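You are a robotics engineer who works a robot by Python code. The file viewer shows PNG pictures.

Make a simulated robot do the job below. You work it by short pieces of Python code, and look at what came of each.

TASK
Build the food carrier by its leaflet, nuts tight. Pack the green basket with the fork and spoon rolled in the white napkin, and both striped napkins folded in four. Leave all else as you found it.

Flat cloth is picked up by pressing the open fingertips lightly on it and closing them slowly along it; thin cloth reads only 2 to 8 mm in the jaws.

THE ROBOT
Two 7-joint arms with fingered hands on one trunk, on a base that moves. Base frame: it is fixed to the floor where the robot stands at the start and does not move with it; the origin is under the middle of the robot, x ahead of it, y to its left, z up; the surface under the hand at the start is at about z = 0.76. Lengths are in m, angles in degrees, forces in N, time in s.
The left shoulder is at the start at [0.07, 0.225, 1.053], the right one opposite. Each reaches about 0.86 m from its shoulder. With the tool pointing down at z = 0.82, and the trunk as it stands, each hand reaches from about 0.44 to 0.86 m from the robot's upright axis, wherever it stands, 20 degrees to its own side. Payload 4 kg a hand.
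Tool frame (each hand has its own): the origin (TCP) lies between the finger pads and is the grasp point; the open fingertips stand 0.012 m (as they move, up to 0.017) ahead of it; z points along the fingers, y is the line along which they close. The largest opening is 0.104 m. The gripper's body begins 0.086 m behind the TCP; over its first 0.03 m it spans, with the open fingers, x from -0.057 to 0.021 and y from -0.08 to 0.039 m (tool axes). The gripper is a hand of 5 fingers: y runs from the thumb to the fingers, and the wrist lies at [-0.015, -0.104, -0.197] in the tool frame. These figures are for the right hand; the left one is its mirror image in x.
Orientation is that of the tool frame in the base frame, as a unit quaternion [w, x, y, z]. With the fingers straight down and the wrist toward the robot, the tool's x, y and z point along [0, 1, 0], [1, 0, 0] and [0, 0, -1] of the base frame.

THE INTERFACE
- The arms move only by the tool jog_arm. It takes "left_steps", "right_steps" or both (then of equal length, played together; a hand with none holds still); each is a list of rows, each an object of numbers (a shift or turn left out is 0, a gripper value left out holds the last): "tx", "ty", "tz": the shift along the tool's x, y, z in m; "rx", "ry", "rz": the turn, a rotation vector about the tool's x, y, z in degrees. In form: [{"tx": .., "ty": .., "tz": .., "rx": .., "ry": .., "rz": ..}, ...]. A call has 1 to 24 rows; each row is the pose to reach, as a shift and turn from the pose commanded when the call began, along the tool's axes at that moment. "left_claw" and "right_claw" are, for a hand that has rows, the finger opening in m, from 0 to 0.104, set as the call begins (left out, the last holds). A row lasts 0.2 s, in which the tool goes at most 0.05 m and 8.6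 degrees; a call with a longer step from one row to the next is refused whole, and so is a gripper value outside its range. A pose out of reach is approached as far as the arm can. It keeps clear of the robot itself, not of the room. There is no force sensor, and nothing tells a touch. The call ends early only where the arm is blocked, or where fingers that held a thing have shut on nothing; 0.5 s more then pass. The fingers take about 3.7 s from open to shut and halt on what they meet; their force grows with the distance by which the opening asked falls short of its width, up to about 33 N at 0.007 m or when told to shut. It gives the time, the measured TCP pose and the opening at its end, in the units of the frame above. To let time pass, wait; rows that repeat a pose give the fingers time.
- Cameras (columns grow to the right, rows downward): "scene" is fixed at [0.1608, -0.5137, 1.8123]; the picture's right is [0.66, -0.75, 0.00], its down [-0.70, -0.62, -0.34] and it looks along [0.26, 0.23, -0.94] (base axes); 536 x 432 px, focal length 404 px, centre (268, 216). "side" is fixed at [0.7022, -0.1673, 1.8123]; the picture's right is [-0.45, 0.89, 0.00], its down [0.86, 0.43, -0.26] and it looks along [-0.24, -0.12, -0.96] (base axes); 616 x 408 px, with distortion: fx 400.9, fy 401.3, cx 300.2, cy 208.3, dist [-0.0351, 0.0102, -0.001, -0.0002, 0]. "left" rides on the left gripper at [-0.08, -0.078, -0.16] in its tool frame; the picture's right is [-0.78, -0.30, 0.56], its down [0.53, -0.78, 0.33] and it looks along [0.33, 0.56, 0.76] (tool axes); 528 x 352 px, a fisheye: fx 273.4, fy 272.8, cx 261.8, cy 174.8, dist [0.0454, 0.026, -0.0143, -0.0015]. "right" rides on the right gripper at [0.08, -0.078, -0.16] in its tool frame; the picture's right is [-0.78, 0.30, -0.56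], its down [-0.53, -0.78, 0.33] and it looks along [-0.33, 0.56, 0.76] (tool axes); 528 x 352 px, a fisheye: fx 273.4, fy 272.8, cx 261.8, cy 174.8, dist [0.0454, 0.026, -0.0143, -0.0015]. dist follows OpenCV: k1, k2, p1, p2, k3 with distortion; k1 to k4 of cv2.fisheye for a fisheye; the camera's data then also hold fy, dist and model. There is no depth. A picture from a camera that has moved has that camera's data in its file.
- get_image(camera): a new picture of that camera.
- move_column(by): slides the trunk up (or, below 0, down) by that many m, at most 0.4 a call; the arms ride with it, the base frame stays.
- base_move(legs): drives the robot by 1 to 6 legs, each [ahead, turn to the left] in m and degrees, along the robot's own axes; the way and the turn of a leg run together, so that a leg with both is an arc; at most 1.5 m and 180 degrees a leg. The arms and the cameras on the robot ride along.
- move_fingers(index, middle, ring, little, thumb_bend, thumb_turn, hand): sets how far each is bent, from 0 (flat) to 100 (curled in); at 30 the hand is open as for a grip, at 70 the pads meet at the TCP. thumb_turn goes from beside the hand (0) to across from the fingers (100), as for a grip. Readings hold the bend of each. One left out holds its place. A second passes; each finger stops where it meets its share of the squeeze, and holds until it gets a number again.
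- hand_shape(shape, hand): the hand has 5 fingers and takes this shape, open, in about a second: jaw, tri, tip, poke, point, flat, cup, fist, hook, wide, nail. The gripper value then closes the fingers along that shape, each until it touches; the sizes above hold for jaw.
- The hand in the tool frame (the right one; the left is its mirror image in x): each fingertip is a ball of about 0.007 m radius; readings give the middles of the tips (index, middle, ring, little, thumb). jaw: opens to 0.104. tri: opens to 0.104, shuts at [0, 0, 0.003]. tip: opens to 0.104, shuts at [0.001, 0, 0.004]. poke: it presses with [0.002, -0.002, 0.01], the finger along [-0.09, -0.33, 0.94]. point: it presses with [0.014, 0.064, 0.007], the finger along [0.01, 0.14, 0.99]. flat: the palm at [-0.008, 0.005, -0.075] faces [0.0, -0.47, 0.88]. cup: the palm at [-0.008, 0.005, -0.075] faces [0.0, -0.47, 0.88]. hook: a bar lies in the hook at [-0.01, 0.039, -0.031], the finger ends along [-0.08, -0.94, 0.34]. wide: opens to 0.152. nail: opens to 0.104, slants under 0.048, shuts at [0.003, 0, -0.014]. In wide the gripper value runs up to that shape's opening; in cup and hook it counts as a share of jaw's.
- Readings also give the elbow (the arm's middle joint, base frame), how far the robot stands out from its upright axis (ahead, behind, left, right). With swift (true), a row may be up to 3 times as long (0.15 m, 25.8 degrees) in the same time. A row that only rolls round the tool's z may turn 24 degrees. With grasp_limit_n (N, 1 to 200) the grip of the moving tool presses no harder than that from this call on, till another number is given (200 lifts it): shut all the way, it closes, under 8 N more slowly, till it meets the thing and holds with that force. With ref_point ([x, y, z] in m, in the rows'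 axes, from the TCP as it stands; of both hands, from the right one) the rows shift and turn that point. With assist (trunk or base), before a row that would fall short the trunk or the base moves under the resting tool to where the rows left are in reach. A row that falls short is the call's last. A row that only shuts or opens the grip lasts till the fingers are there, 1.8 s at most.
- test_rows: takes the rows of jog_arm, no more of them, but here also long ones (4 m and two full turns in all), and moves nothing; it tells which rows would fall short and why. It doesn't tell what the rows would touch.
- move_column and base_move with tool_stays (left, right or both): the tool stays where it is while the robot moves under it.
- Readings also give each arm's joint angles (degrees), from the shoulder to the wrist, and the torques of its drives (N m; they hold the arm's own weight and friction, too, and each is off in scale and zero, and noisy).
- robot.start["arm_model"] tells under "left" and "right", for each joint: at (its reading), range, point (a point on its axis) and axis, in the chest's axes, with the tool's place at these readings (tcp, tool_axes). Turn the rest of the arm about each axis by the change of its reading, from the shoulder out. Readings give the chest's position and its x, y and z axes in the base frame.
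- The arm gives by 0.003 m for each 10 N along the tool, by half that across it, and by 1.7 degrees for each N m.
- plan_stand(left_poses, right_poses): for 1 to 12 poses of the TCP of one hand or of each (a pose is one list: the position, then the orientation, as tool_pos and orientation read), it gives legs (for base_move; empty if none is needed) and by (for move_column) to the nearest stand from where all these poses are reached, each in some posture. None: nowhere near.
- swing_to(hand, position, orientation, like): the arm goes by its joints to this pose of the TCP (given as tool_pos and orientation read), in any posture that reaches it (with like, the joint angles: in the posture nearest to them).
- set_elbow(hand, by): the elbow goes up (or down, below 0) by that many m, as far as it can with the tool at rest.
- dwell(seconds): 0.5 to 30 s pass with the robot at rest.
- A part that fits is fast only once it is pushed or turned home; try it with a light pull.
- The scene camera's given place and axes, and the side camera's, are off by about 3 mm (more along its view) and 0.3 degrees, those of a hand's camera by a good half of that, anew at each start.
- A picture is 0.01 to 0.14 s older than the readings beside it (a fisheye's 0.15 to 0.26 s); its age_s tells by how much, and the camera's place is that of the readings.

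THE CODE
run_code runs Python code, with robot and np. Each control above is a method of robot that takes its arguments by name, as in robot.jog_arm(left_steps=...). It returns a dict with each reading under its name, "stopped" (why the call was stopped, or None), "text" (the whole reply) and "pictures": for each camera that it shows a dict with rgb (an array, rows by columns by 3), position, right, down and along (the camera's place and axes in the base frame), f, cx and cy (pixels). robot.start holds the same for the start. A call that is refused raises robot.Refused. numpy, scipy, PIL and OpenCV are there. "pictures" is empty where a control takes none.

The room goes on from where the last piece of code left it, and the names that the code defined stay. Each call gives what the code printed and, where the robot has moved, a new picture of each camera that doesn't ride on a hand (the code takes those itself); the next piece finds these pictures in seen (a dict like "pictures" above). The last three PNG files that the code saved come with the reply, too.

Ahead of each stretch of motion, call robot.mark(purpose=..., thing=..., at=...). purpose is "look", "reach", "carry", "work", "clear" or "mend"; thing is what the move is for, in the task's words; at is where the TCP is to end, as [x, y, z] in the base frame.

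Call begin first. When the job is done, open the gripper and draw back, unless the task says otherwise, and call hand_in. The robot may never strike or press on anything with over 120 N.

Request:
begin()

```text
The code runs in /workdir/runs/start0.
clock: 0.0
left_tool_pos: [0.5356, -0.103, 1.0804]
left_orientation: [-0.002, 0.707, 0.707, 0.001]
left_width: 0.1037
left_shape: jaw
left_bend: [30.0, 30.0, 30.0, 30.0, 30.0, 97.0]
left_fingertips: [[-0.0063, 0.0586, 0.0028], [0.0111, 0.0588, 0.0037], [0.0282, 0.0597, 0.0001], [0.0426, 0.0572, -0.0192], [-0.0011, -0.059, 0.0019]]
left_joint angles: [116.7, 0.1, -83.1, 76.3, -101.7, 94.3, -104.9]
left_joint torques: [12.54, 1.95, 4.72, -1.7, -0.86, -0.29, 0.07]
left_elbow: [0.364, 0.206, 1.204]
right_tool_pos: [0.3712, -0.4795, 0.8972]
right_orientation: [-0.002, 0.708, 0.706, 0.001]
right_width: 0.1037
right_shape: jaw
right_bend: [30.0, 30.0, 30.0, 30.0, 30.0, 97.0]
right_fingertips: [[0.0057, 0.0583, 0.0028], [-0.0105, 0.0589, 0.0032], [-0.0286, 0.0584, 0.0008], [-0.0434, 0.0571, -0.0187], [-0.0003, -0.0587, 0.0015]]
right_joint angles: [13.0, 139.1, -45.8, 123.9, -34.9, 12.6, 156.6]
right_joint torques: [4.3, 9.95, 4.34, -3.32, 0.06, -0.76, 0.11]
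right_elbow: [0.03, -0.452, 1.291]
trunk travel left (down, up): [-0.548, 0.392]
robot x, y, heading: [-0.0033, 0.0012, -0.0]
stands out: [0.61, 0.27, 0.31, 0.54]
chest position: [0.0001, -0.0002, 1.0534]
chest axes: [[1.0, 0.0, -0.0001], [0.0, 1.0, 0.0002], [0.0001, -0.0002, 1.0]]
at 0 s; pictures: scene, side
```

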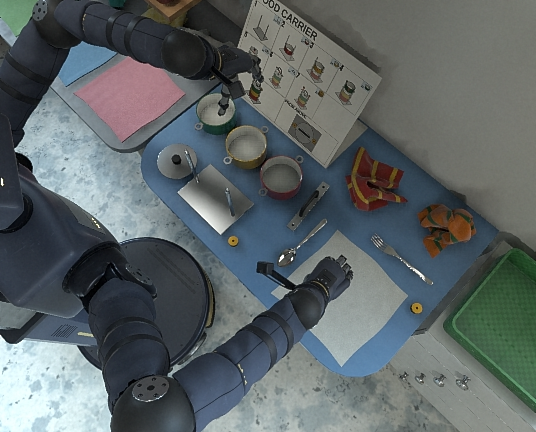

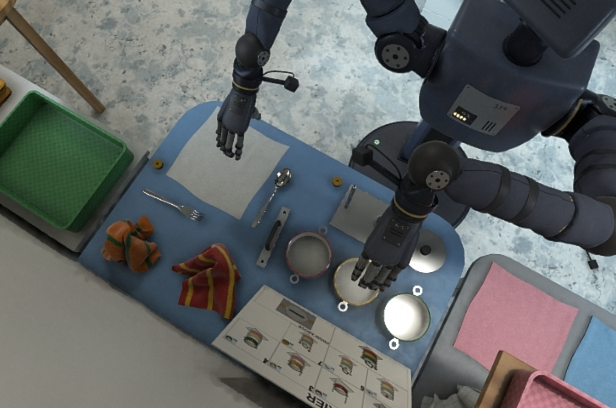

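```python
import cv2, json, os
from PIL import Image
print(os.getcwd())
print({k:(v if k!='pictures' else None) for k,v in robot.start.items()})
def save(name, rgb, s=1):
    im=Image.fromarray(rgb)
    if s!=1: im=im.resize((int(im.width*s),int(im.height*s)),Image.LANCZOS)
    im.save(name)
P={}
for c in ['scene','side','left','right']:
    r=robot.get_image(camera=c)
    P[c]=r['pictures'][c]
    print(c,{k:v for k,v in P[c].items() if k!='rgb'})
save('left.png',P['left']['rgb'],2.5)
save('right.png',P['right']['rgb'],2.5)
save('scene.png',P['scene']['rgb'],2.5)
```

```text
/workdir/runs/start0
{'stopped': None, 'text': 'clock: 0.0\nleft_tool_pos: [0.5356, -0.103, 1.0804]\nleft_orientation: [-0.002, 0.707, 0.707, 0.001]\nleft_width: 0.1037\nleft_shape: jaw\nleft_bend: [30.0, 30.0, 30.0, 30.0, 30.0, 97.0]\nleft_fingertips: [[-0.0063, 0.0586, 0.0028], [0.0111, 0.0588, 0.0037], [0.0282, 0.0597, 0.0001], [0.0426, 0.0572, -0.0192], [-0.0011, -0.059, 0.0019]]\nleft_joint angles: [116.7, 0.1, -83.1, 76.3, -101.7, 94.3, -104.9]\nleft_joint torques: [12.54, 1.95, 4.72, -1.7, -0.86, -0.29, 0.07]\nleft_elbow: [0.364, 0.206, 1.204]\nright_tool_pos: [0.3712, -0.4795, 0.8972]\nright_orientation: [-0.002, 0.708, 0.706, 0.001]\nright_width: 0.1037\nright_shape: jaw\nright_bend: [30.0, 30.0, 30.0, 30.0, 30.0, 97.0]\nright_fingertips: [[0.0057, 0.0583, 0.0028], [-0.0105, 0.0589, 0.0032], [-0.0286, 0.0584, 0.0008], [-0.0434, 0.0571, -0.0187], [-0.0003, -0.0587, 0.0015]]\nright_joint angles: [13.0, 139.1, -45.8, 123.9, -34.9, 12.6, 156.6]\nright_joint torques: [4.3, 9.95, 4.34, -3.32, 0.06, -0.76, 0.11]\nright_elbow: [0.03, -0.452, 1.291]\ntrunk travel left (down, up): [-0.548, 0.392]\nrobot x, y, heading: [-0.0033, 0.0012, -0.0]\nstands out: [0.61, 0.27, 0.31, 0.54]\nchest position: [0.0001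, -0.0002, 1.0534]\nchest axes: [[1.0, 0.0, -0.0001], [0.0, 1.0, 0.0002], [0.0001, -0.0002, 1.0]]', 'clock': 0.0, 'left_tool_pos': [0.5356, -0.103, 1.0804], 'left_orientation': [-0.002, 0.707, 0.707, 0.001], 'left_width': 0.1037, 'left_shape': 'jaw', 'left_bend': [30.0, 30.0, 30.0, 30.0, 30.0, 97.0], 'left_fingertips': [[-0.0063, 0.0586, 0.0028], [0.0111, 0.0588, 0.0037], [0.0282, 0.0597, 0.0001], [0.0426, 0.0572, -0.0192], [-0.0011, -0.059, 0.0019]], 'left_joint angles': [116.7, 0.1, -83.1, 76.3, -101.7, 94.3, -104.9], 'left_joint torques': [12.54, 1.95, 4.72, -1.7, -0.86, -0.29, 0.07], 'left_elbow': [0.364, 0.206, 1.204], 'right_tool_pos': [0.3712, -0.4795, 0.8972], 'right_orientation': [-0.002, 0.708, 0.706, 0.001], 'right_width': 0.1037, 'right_shape': 'jaw', 'right_bend': [30.0, 30.0, 30.0, 30.0, 30.0, 97.0], 'right_fingertips': [[0.0057, 0.0583, 0.0028], [-0.0105, 0.0589, 0.0032], [-0.0286, 0.0584, 0.0008], [-0.0434, 0.0571, -0.0187], [-0.0003, -0.0587, 0.0015]], 'right_joint angles': [13.0, 139.1, -45.8, 123.9, -34.9, 12.6, 156.6], 'right_joint torques': [4.3, 9.95, 4.34, -3.32, 0.06, -0.76, 0.11], 'right_elbow': [0.03, -0.452, 1.291], 'trunk travel left (down, up)': [-0.548, 0.392], 'robot x, y, heading': [-0.0033, 0.0012, -0.0], 'stands out': [0.61, 0.27, 0.31, 0.54], 'chest position': [0.0001, -0.0002, 1.0534], 'chest axes': [[1.0, 0.0, -0.0001], [0.0, 1.0, 0.0002], [0.0001, -0.0002, 1.0]], 'pictures': None, 'arm_model': {'left': {'at': [116.7, 0.1, -83.05, 76.27, -101.65, 94.32, -104.94], 'range': [[-66.0, 170.0], [-23.0, 147.0], [-147.0, 147.0], [2.0, 144.0], [-164.0, 164.0], [-115.0, 115.0], [-172.0, 172.0]], 'point': [[0.0699, 0.1552, 0.0], [0.0699, 0.2252, 0.0], [0.1583, 0.2254, 0.0445], [0.3636, 0.206, 0.1505], [0.3972, 0.1151, 0.1798], [0.4311, -0.088, 0.2246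], [0.4641, -0.0879, 0.1807]], 'axis': [[0.0, -1.0, 0.0002], [-0.4494, 0.0002, 0.8933], [-0.8933, -0.0019, -0.4494], [0.4463, -0.1211, -0.8867], [-0.1608, 0.9638, -0.2126], [0.772, 0.2571, 0.5813], [-0.601, -0.0022, 0.7992]], 'slides': [False, False, False, False, False, False, False], 'tcp': [0.5353, -0.1025, 0.0272], 'tool_axes': [[-0.0007, 1.0, 0.0022], [1.0, 0.0007, -0.001], [-0.001, 0.0022, -1.0]]}, 'right': {'at': [12.98, 139.14, -45.79, 123.91, -34.93, 12.58, 156.62], 'range': [[-66.0, 170.0], [-23.0, 147.0], [-147.0, 147.0], [2.0, 144.0], [-164.0, 164.0], [-115.0, 115.0], [-172.0, 172.0]], 'point': [[0.0699, -0.1548, 0.0001], [0.0699, -0.2248, 0.0001], [0.053, -0.2895, 0.0731], [0.0295, -0.4514, 0.2374], [0.1094, -0.4768, 0.1808], [0.2667, -0.4947, 0.0416], [0.2997, -0.4946, -0.0024]], 'axis': [[0.0, -1.0, 0.0002], [-0.9744, 0.0, -0.2248], [-0.17, -0.654, 0.7371], [0.596, 0.5275, 0.6054], [0.7461, -0.0851, -0.6603], [0.3186, 0.9165, 0.2419], [0.6009, 0.0021, -0.7993]], 'slides': [False, False, False, False, False, False, False], 'tcp': [0.3709, -0.4791, -0.1557], 'tool_axes': [[0.0015, 1.0, 0.0037], [1.0, -0.0015, -0.0011], [-0.0011, 0.0038, -1.0]]}}}
scene {'position': array([ 0.1608, -0.5137,  1.8123]), 'right': array([ 0.6629, -0.7487,  0.    ]), 'down': array([-0.7028, -0.6222, -0.3449]), 'along': array([ 0.2582,  0.2286, -0.9387]), 'f': 403.9, 'cx': 268.0, 'cy': 216.0, 'age_s': 0.083}
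side {'position': array([ 0.7022, -0.1673,  1.8123]), 'right': array([-0.4464,  0.8948,  0.    ]), 'down': array([ 0.863 ,  0.4306, -0.2642]), 'along': array([-0.2364, -0.118 , -0.9645]), 'f': 400.9, 'cx': 300.2, 'cy': 208.3, 'fy': 401.3, 'dist': array([-0.0351,  0.0102, -0.001 , -0.0002,  0.    ]), 'model': 'radial', 'age_s': 0.092}
left {'position': array([ 0.4588, -0.1834,  1.2402]), 'right': array([-0.2974, -0.7744, -0.5586]), 'down': array([-0.7777,  0.5358, -0.3287]), 'along': array([ 0.5538,  0.3366, -0.7616]), 'f': 273.4, 'cx': 261.8, 'cy': 174.8, 'fy': 272.8, 'dist': array([ 0.0454,  0.026 , -0.0143, -0.0015]), 'model': 'fisheye', 'age_s': 0.176}
right {'position': array([ 0.2931, -0.3993,  1.058 ]), 'right': array([ 0.2957, -0.7794,  0.5525]), 'down': array([-0.779 , -0.5315, -0.3329]), 'along': array([ 0.553 , -0.3319, -0.7642]), 'f': 273.4, 'cx': 261.8, 'cy': 174.8, 'fy': 272.8, 'dist': array([ 0.0454,  0.026 , -0.0143, -0.0015]), 'model': 'fisheye', 'age_s': 0.217}
at 0 s; pictures: left.png, right.png, scene.png
```

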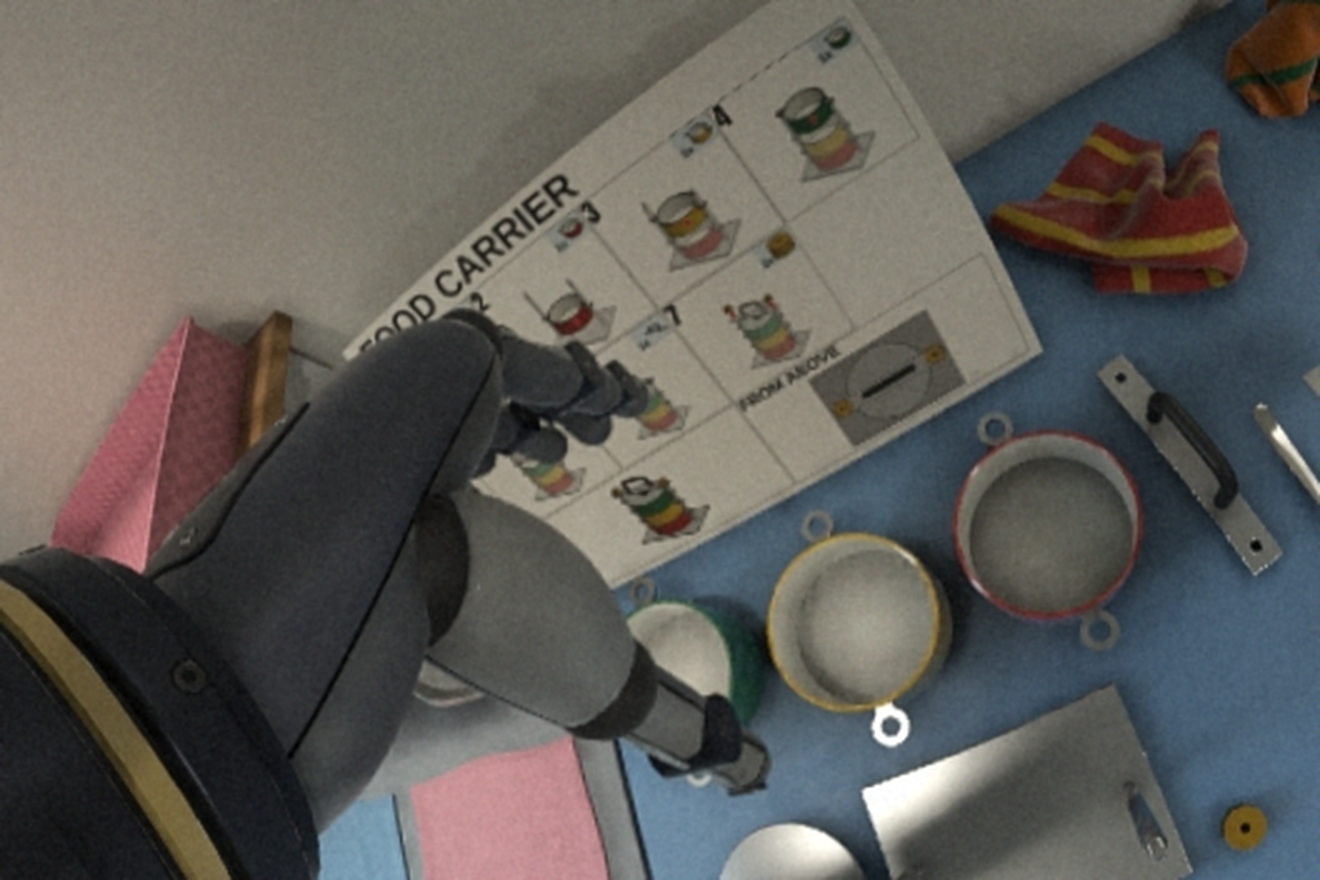

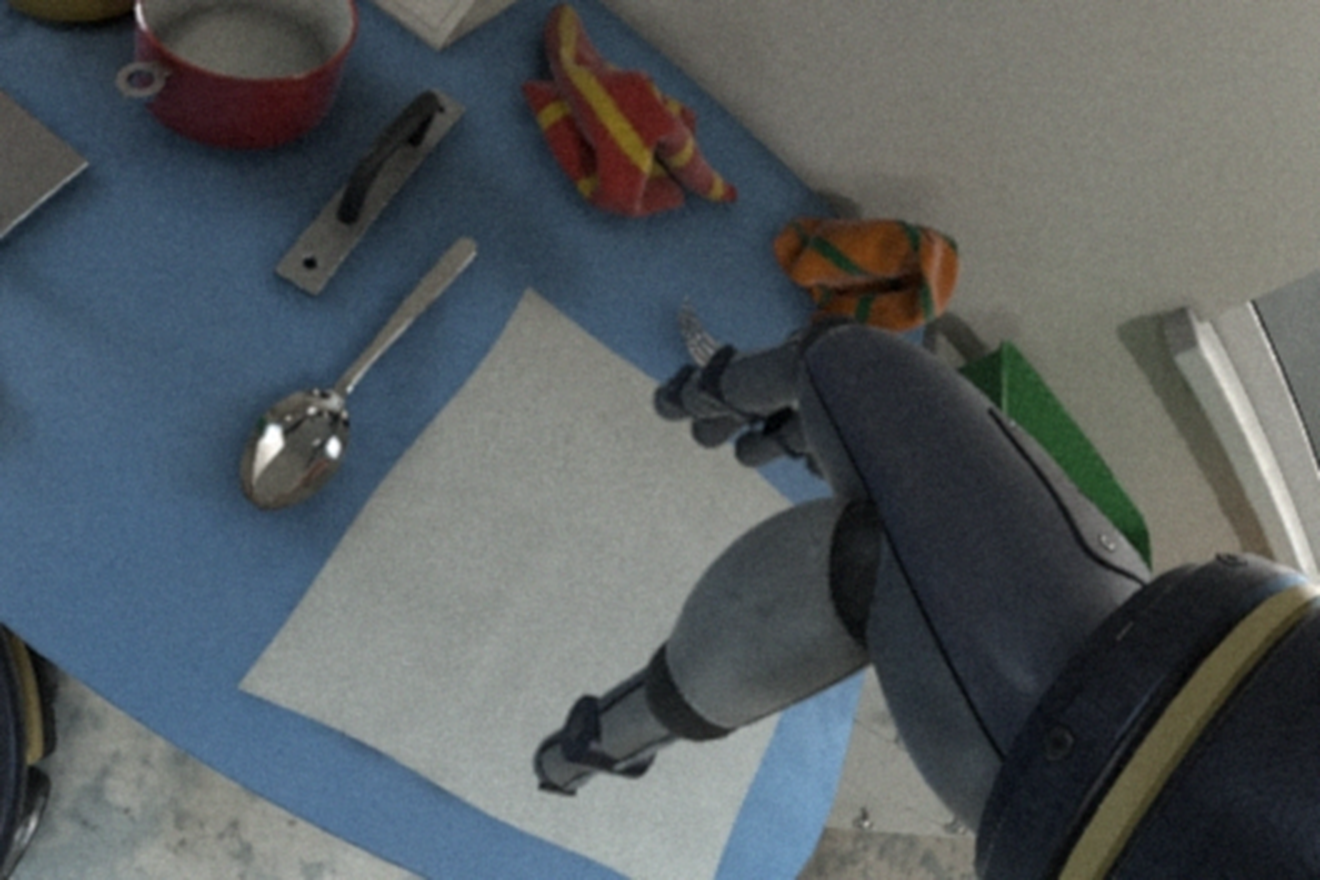

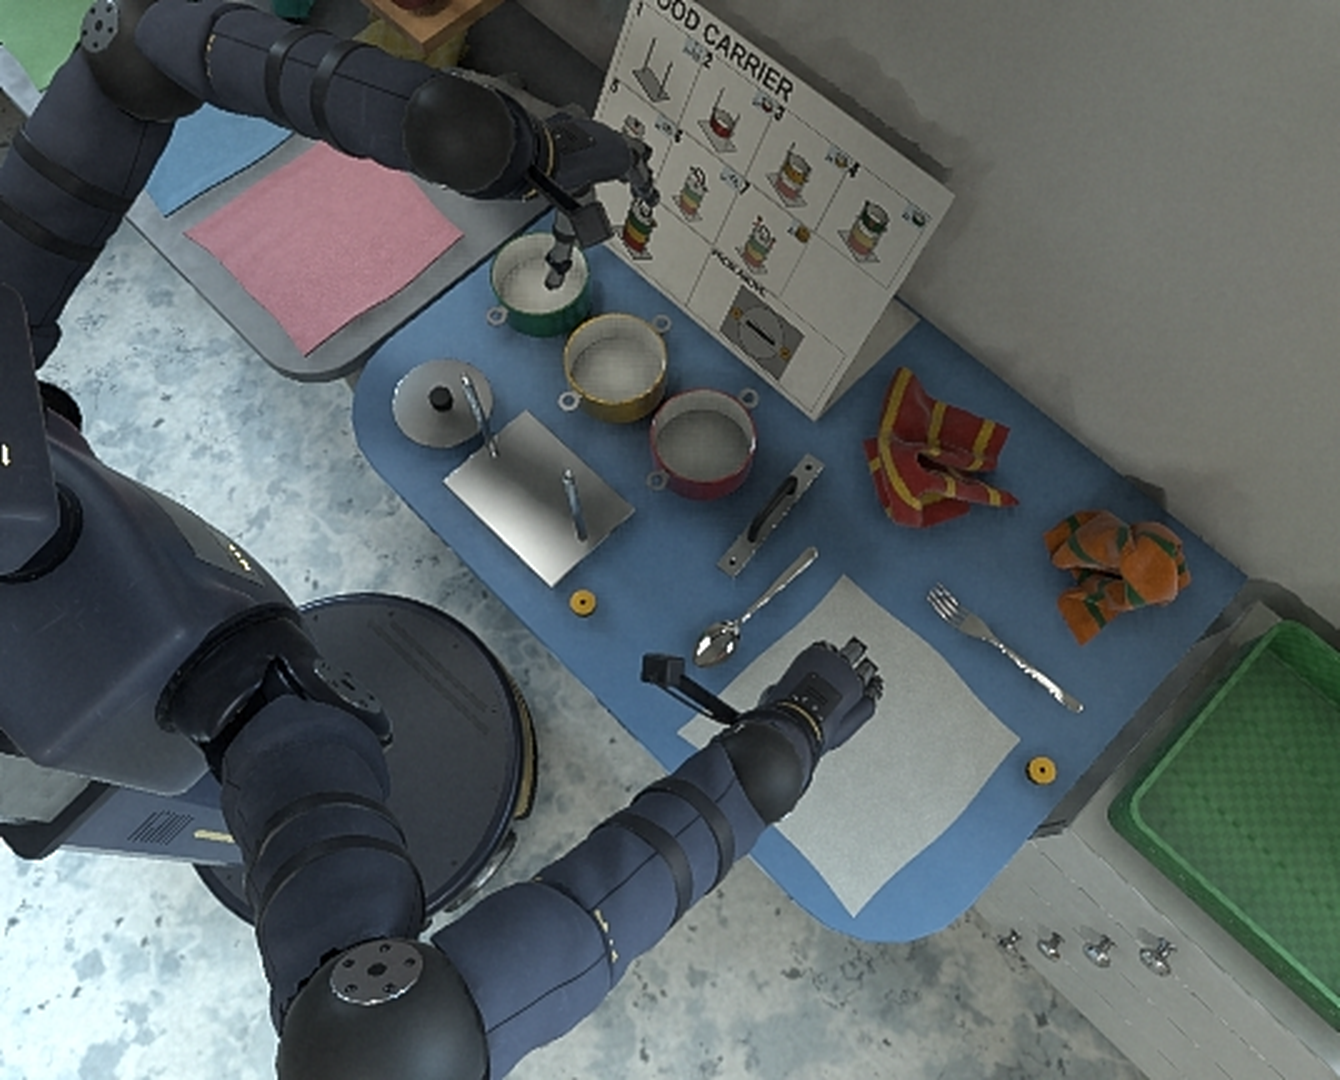

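```python
from scipy.spatial.transform import Rotation as Rot
def grab(c,n=1):
    acc=None
    for i in range(n):
        r=robot.get_image(camera=c); p=r['pictures'][c]
        acc=p['rgb'].astype(float) if acc is None else acc+p['rgb']
    p=dict(p); p['rgb']=np.clip(acc/n+0.5,0,255).astype(np.uint8); p['clock']=r.get('clock')
    return p
def proj(p,X):
    X=np.atleast_2d(np.asarray(X,float))-p['position']
    x=X@p['right']; y=X@p['down']; z=X@p['along']
    fx=p['f']; fy=p.get('fy',fx); m=p.get('model')
    if m=='fisheye':
        r=np.hypot(x,y); th=np.arctan2(r,z); k=p['dist']
        td=th*(1+k[0]*th**2+k[1]*th**4+k[2]*th**6+k[3]*th**8)
        s=td/np.maximum(r,1e-12); a=x*s; b=y*s
    else:
        a=x/z; b=y/z
        if m=='radial':
            k1,k2,p1,p2,k3=p['dist']; r2=a*a+b*b; f=1+k1*r2+k2*r2**2+k3*r2**3
            a,b=a*f+2*p1*a*b+p2*(r2+2*a*a), b*f+p1*(r2+2*b*b)+2*p2*a*b
    return np.stack([fx*a+p['cx'],fy*b+p['cy']],1)
def ray(p,uv):
    u,v=uv; fx=p['f']; fy=p.get('fy',fx); m=p.get('model')
    a=(u-p['cx'])/fx; b=(v-p['cy'])/fy
    if m=='fisheye':
        td=np.hypot(a,b); th=td; k=p['dist']
        for _ in range(30):
            th=th-(th*(1+k[0]*th**2+k[1]*th**4+k[2]*th**6+k[3]*th**8)-td)/(1+3*k[0]*th**2+5*k[1]*th**4+7*k[2]*th**6+9*k[3]*th**8)
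        s=np.sin(th)/max(td,1e-12); d=np.array([a*s,b*s,np.cos(th)])
    else:
        if m=='radial':
            K=np.array([[fx,0,p['cx']],[0,fy,p['cy']],[0,0,1]])
            a,b=cv2.undistortPoints(np.array([[[u,v]]],float),K,np.array(p['dist']))[0,0]
        d=np.array([a,b,1.])
    D=d[0]*p['right']+d[1]*p['down']+d[2]*p['along']
    return D/np.linalg.norm(D)
def onz(p,uv,z=0.76):
    d=ray(p,uv); t=(z-p['position'][2])/d[2]; return p['position']+t*d
def tri(obs):
    A=np.zeros((3,3)); b=np.zeros(3)
    for p,uv in obs:
        d=ray(p,uv); M=np.eye(3)-np.outer(d,d); A+=M; b+=M@p['position']
    X=np.linalg.solve(A,b)
    res=[float(np.round(np.linalg.norm(proj(p,X)[0]-np.array(uv)),2)) for p,uv in obs]
    return X,res
def crop(p,box,s,name=None,gain=1.0,grid=10):
    x0,y0,x1,y1=box
    im=p['rgb'][y0:y1,x0:x1].astype(float)*gain
    im=cv2.resize(np.clip(im,0,255).astype(np.uint8),None,fx=s,fy=s,interpolation=cv2.INTER_CUBIC)
    if grid:
        for u in range(-(-x0//grid)*grid,x1,grid):
            X=int((u-x0+0.5)*s); cv2.line(im,(X,0),(X,8),(255,255,0),1); cv2.putText(im,str(u),(X-10,20),0,0.35,(255,255,0),1)
        for v in range(-(-y0//grid)*grid,y1,grid):
            Y=int((v-y0+0.5)*s); cv2.line(im,(0,Y),(8,Y),(255,255,0),1); cv2.putText(im,str(v),(10,Y+4),0,0.35,(255,255,0),1)
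    if name: Image.fromarray(im).save(name)
    return im
def ortho(p,xr,yr,z=0.76,res=0.001,name=None,gain=1.0,grid=0.05):
    # picture: up=+x, left=+y
    xs=np.arange(xr[1],xr[0],-res); ys=np.arange(yr[1],yr[0],-res)
    XX,YY=np.meshgrid(xs,ys,indexing='ij')
    uv=proj(p,np.stack([XX.ravel(),YY.ravel(),np.full(XX.size,z)],1)).astype(np.float32)
    im=cv2.remap(p['rgb'],uv[:,0].reshape(XX.shape),uv[:,1].reshape(XX.shape),cv2.INTER_CUBIC)
    im=np.clip(im.astype(float)*gain,0,255).astype(np.uint8)
    if grid:
        ov=im.copy()
        for x in np.arange(np.ceil(xr[0]/grid)*grid,xr[1],grid):
            r=int(round((xr[1]-x)/res)); cv2.line(ov,(0,r),(im.shape[1],r),(255,255,0),1)
        for y in np.arange(np.ceil(yr[0]/grid)*grid,yr[1],grid):
            c=int(round((yr[1]-y)/res)); cv2.line(ov,(c,0),(c,im.shape[0]),(255,255,0),1)
        im=cv2.addWeighted(ov,0.25,im,0.75,0)
        for x in np.arange(np.ceil(xr[0]/grid)*grid,xr[1],grid):
            r=int(round((xr[1]-x)/res)); cv2.putText(im,'%.2f'%x,(2,r-2),0,0.4,(255,255,0),1)
        for y in np.arange(np.ceil(yr[0]/grid)*grid,yr[1],grid):
            c=int(round((yr[1]-y)/res)); cv2.putText(im,'%.2f'%y,(c+2,12),0,0.4,(255,255,0),1)
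    if name: Image.fromarray(im).save(name)
    return im
for c in ['scene','side','left','right']:
    P[c]=grab(c,8)
P0=dict(P)
crop(P['left'],(130,0,430,250),5,'a.png',gain=1.5,grid=0)
crop(P['scene'],(230,0,390,175),7,'b.png',gain=1.4,grid=0)
im=crop(P['side'],(200,275,420,408),6,None,gain=1.3,grid=0); Image.fromarray(im[::-1,::-1]).save('c.png')
print(P['side']['clock'])
```

```text
None
at 0 s; pictures: a.png, b.png, c.png
```

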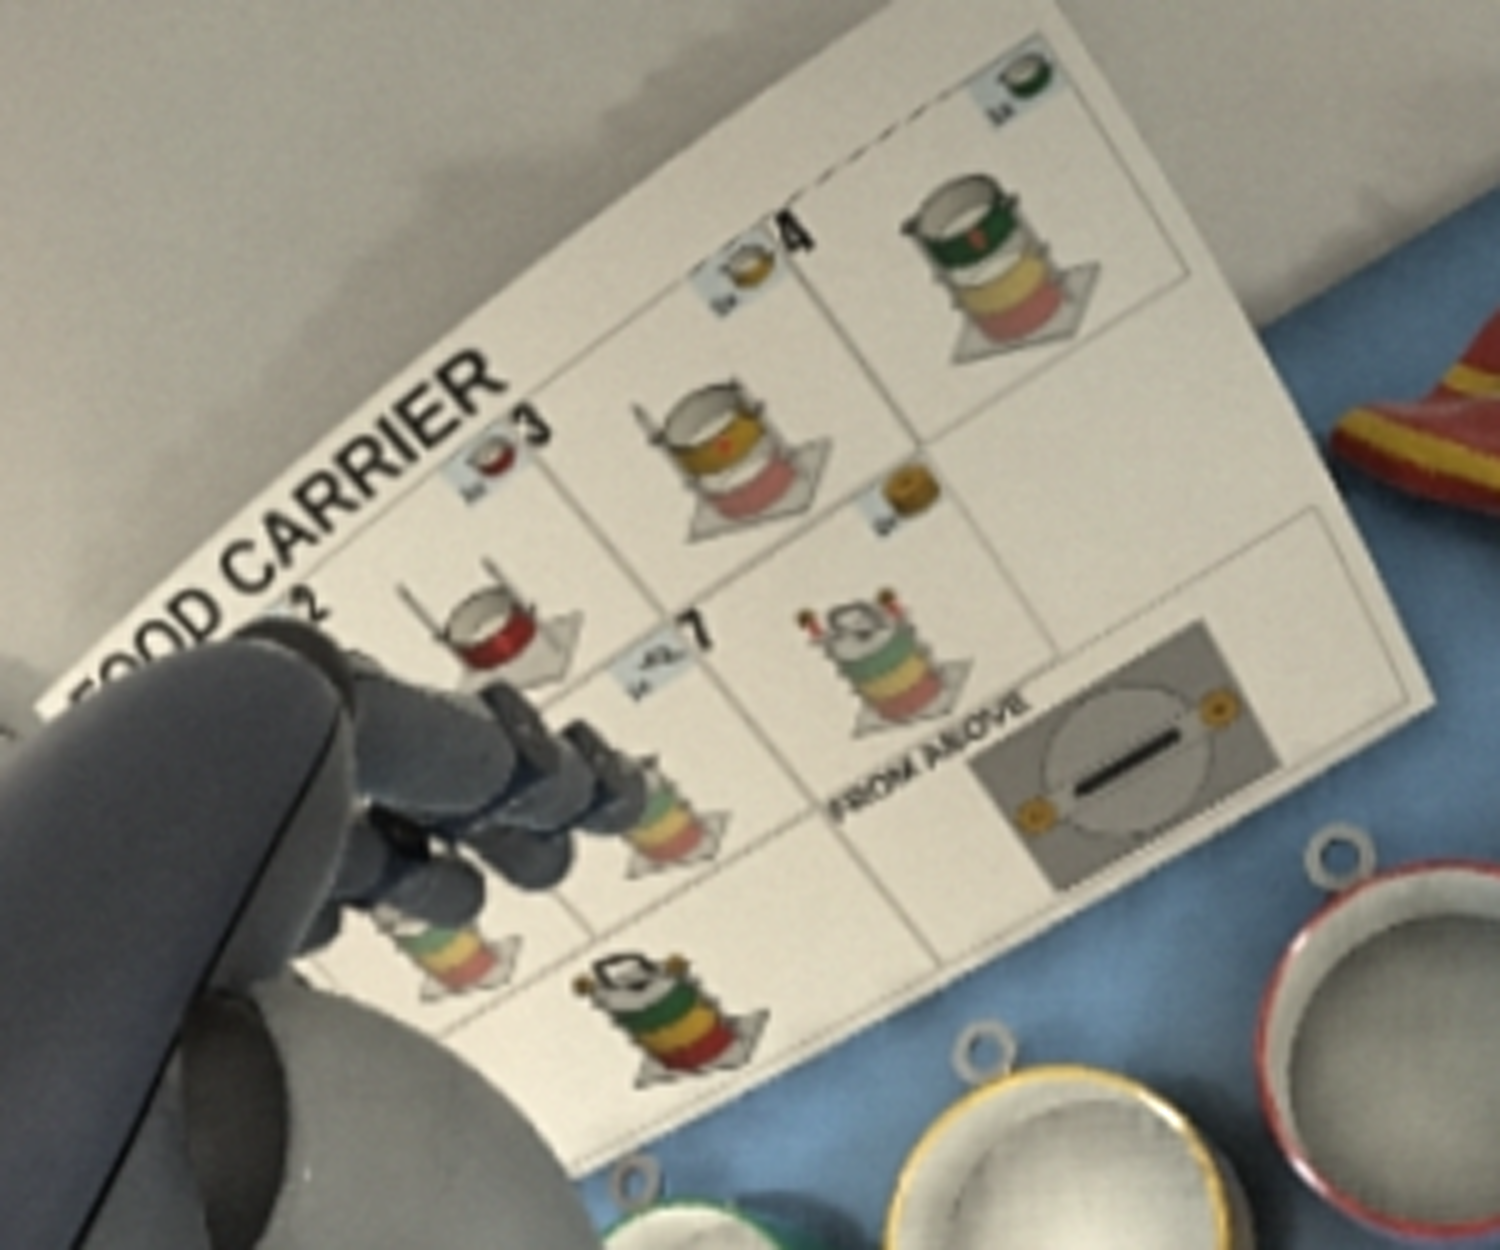

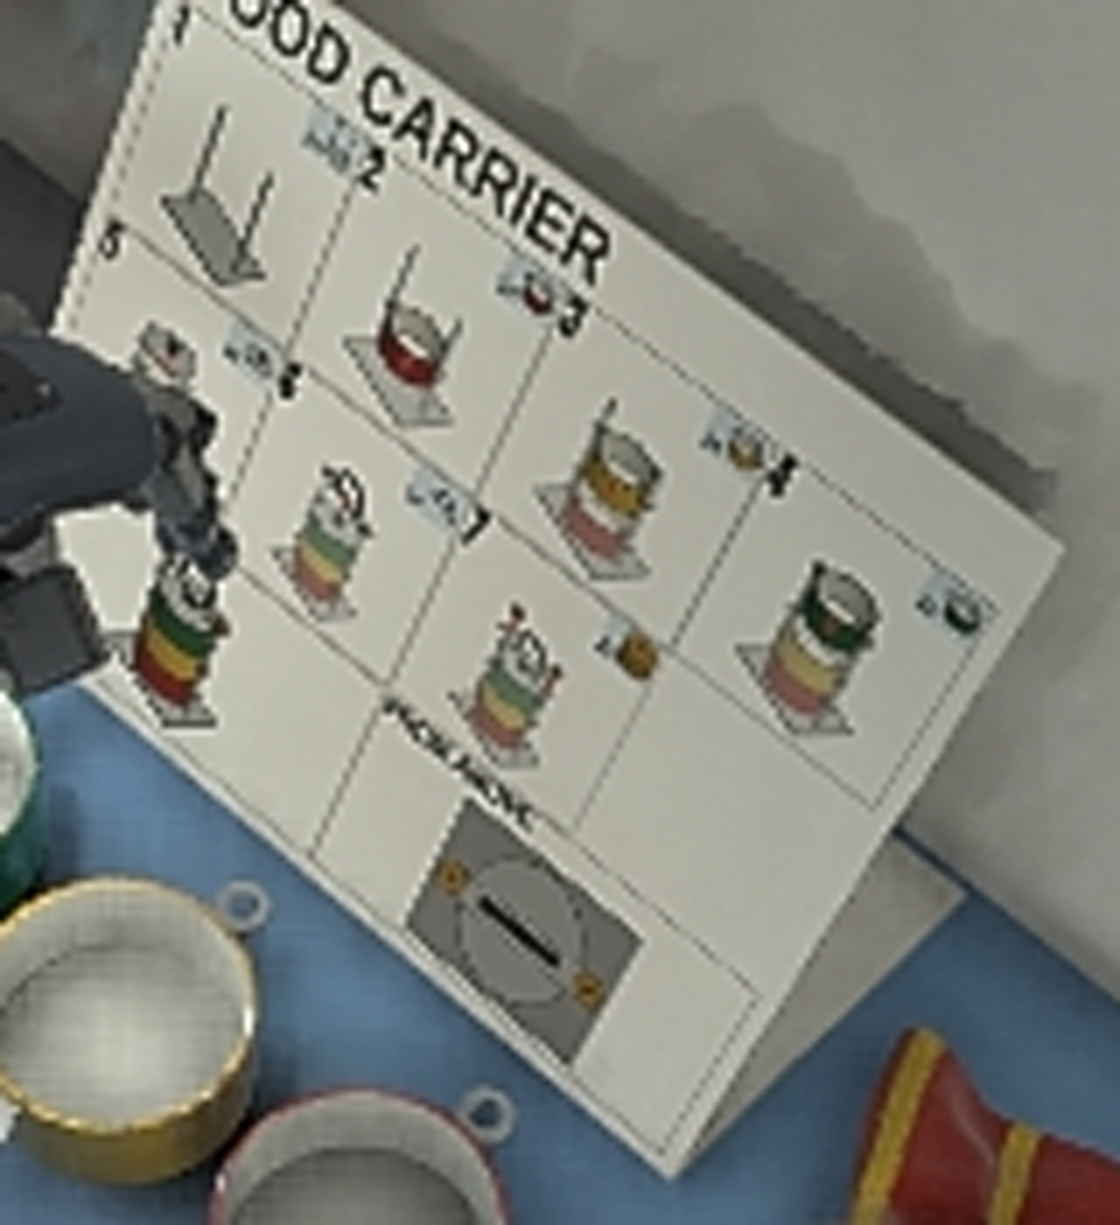

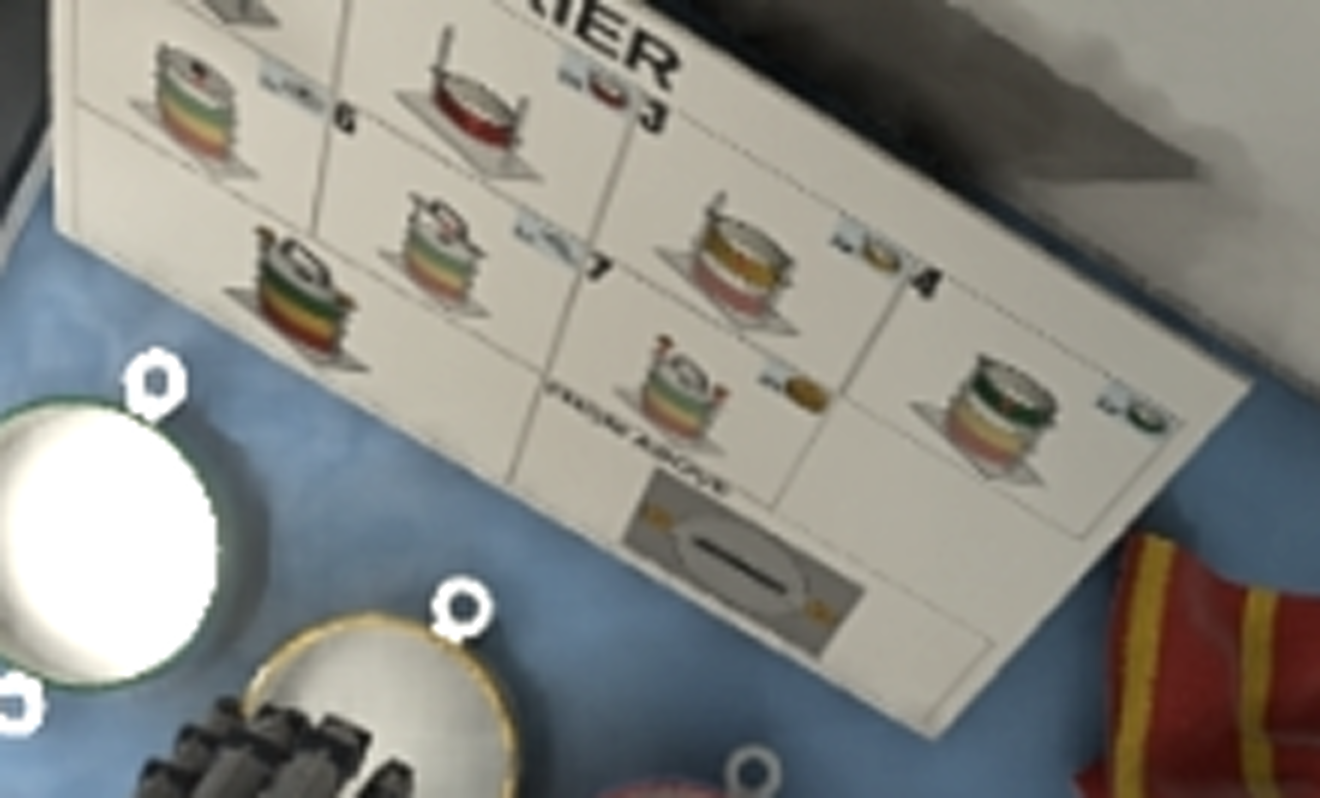

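```python
ortho(P['scene'],(0.15,0.9),(-1.1,0.3),0.76,0.001,'a.png',gain=1.3)
ortho(P['side'],(0.15,0.9),(-1.2,0.3),0.76,0.001,'b.png',gain=1.3)
save('c.png',P['side']['rgb'],2.5)
```

```text
at 0 s; pictures: a.png, b.png, c.png
```

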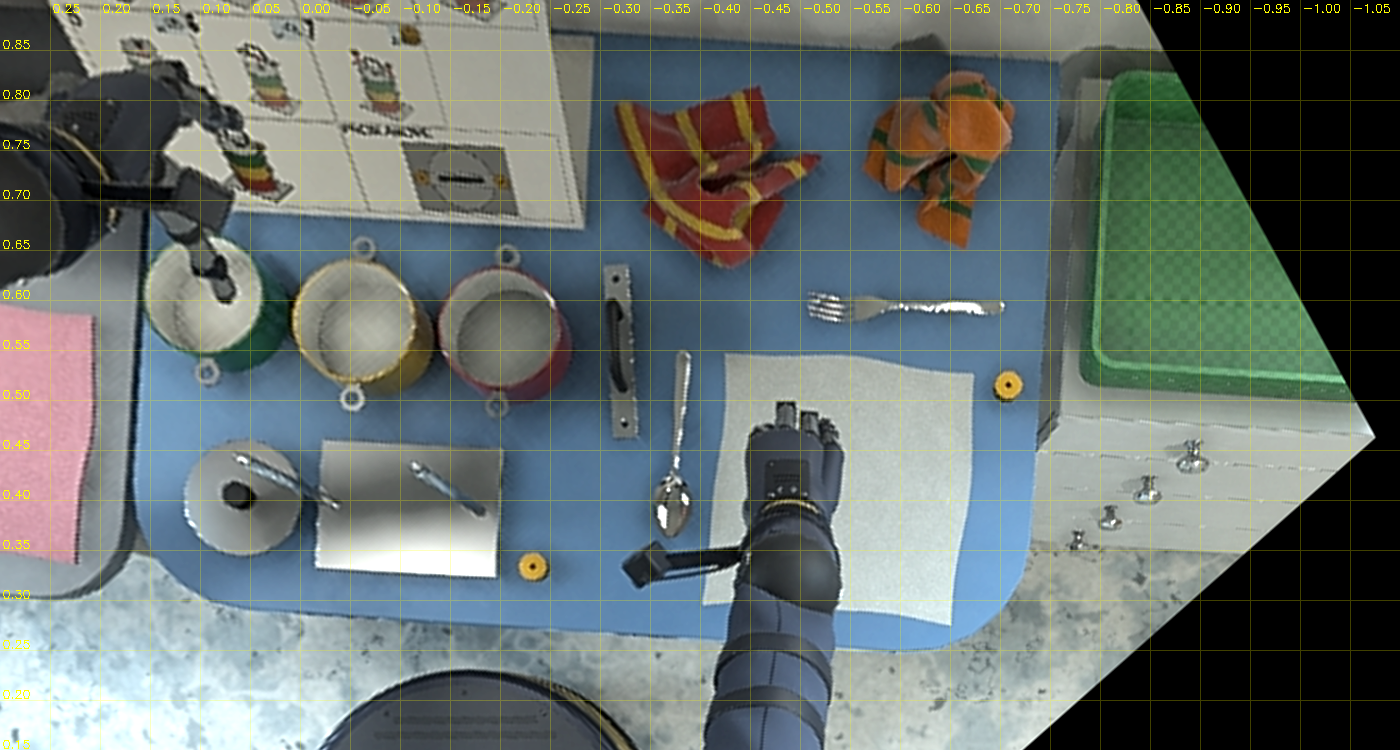

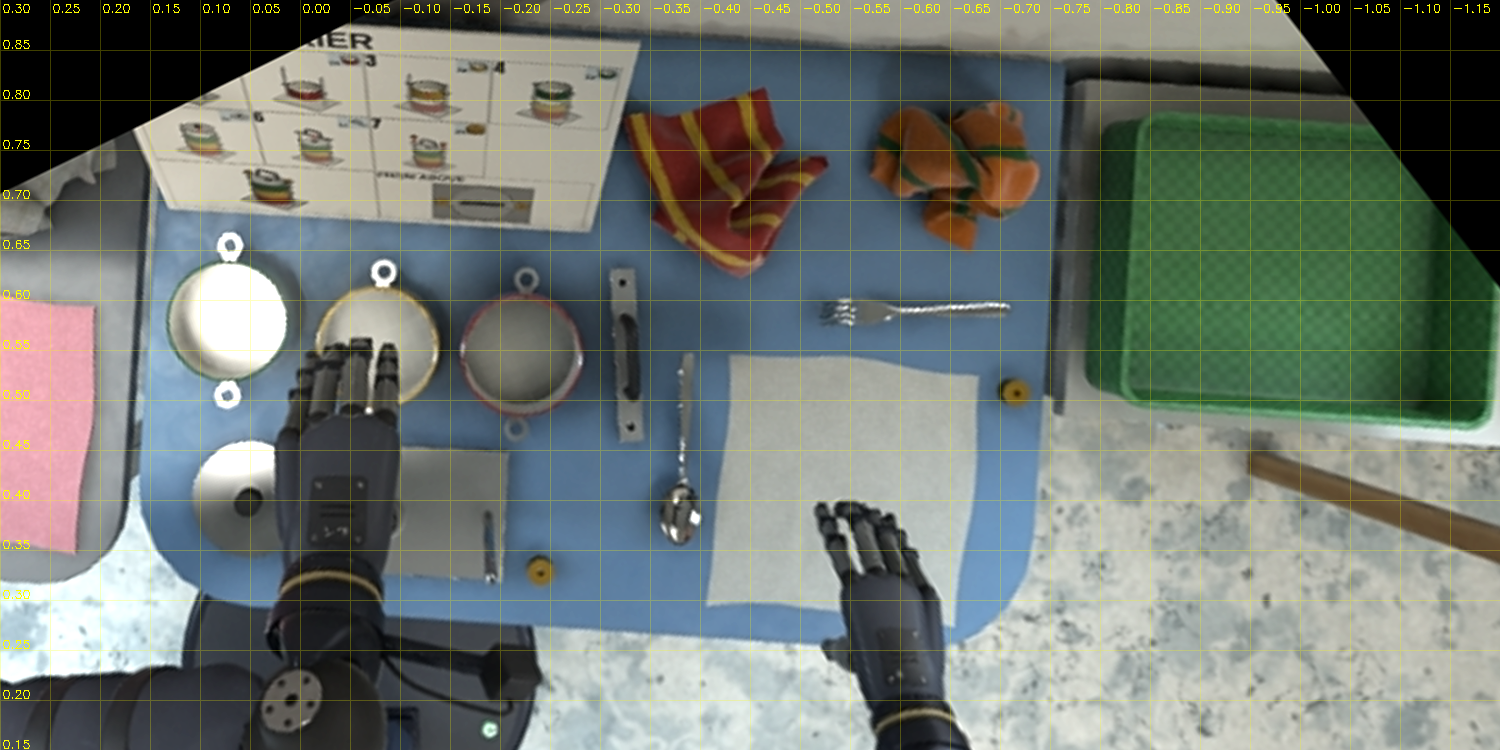

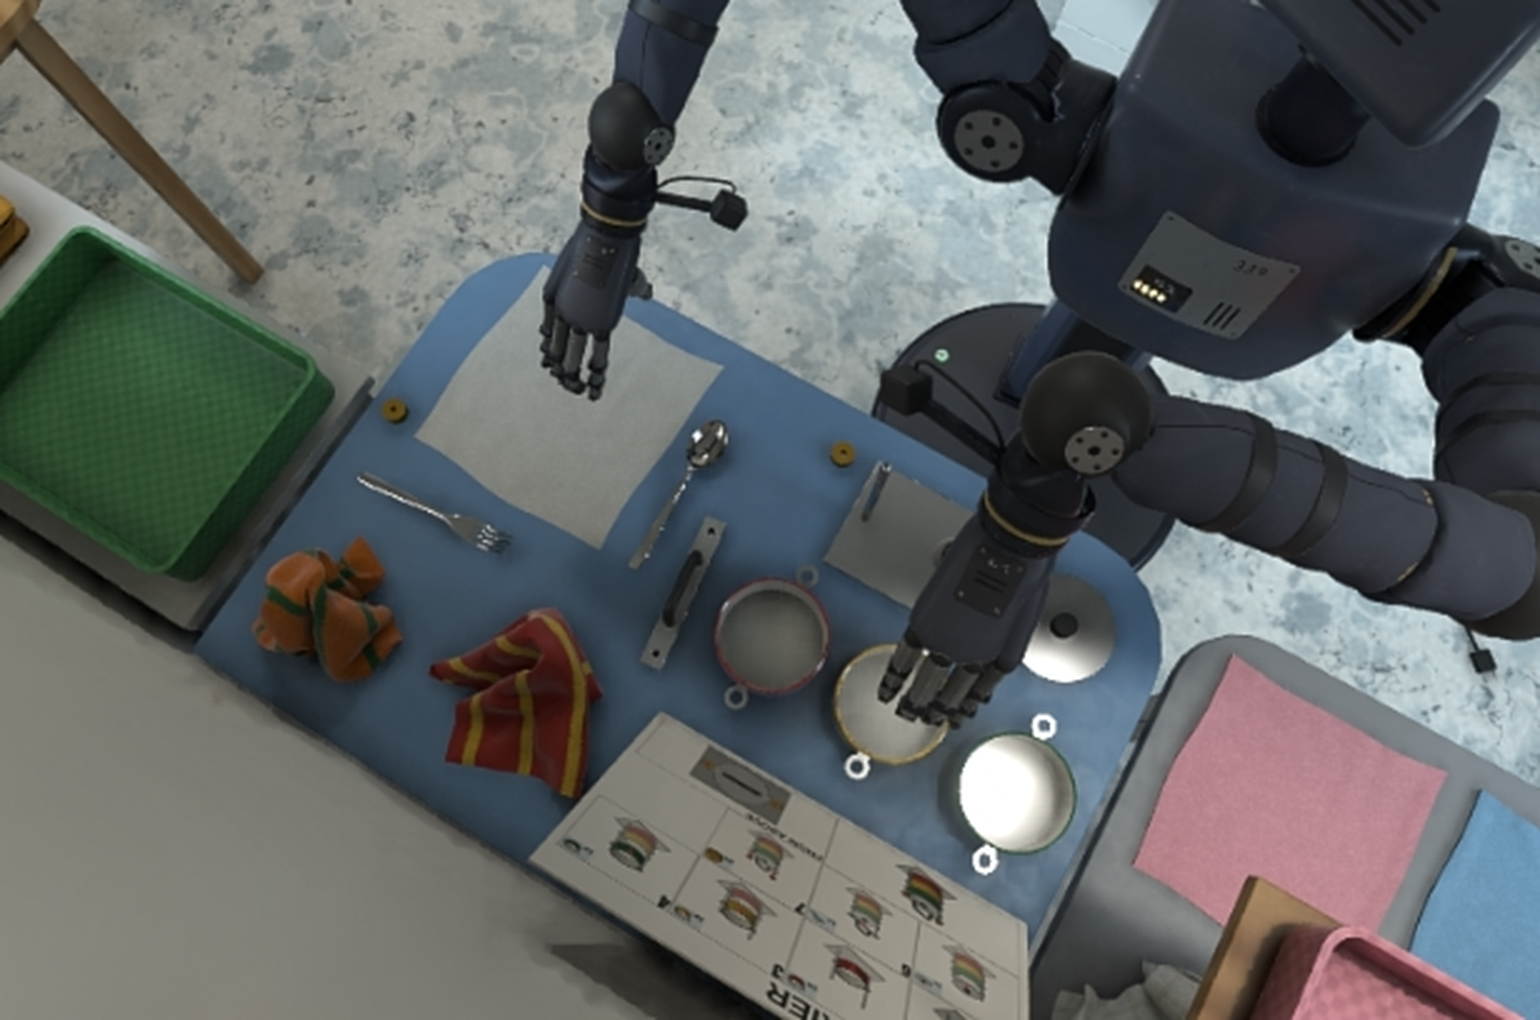

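```python
crop(P['scene'],(150,85,340,255),7,'a.png',gain=1.3)
crop(P['side'],(245,165,455,360),6,'b.png',gain=1.3)
crop(P['left'],(240,130,528,352),5,'c.png',gain=1.3)
```

```text
at 0 s; pictures: a.png, b.png, c.png
```

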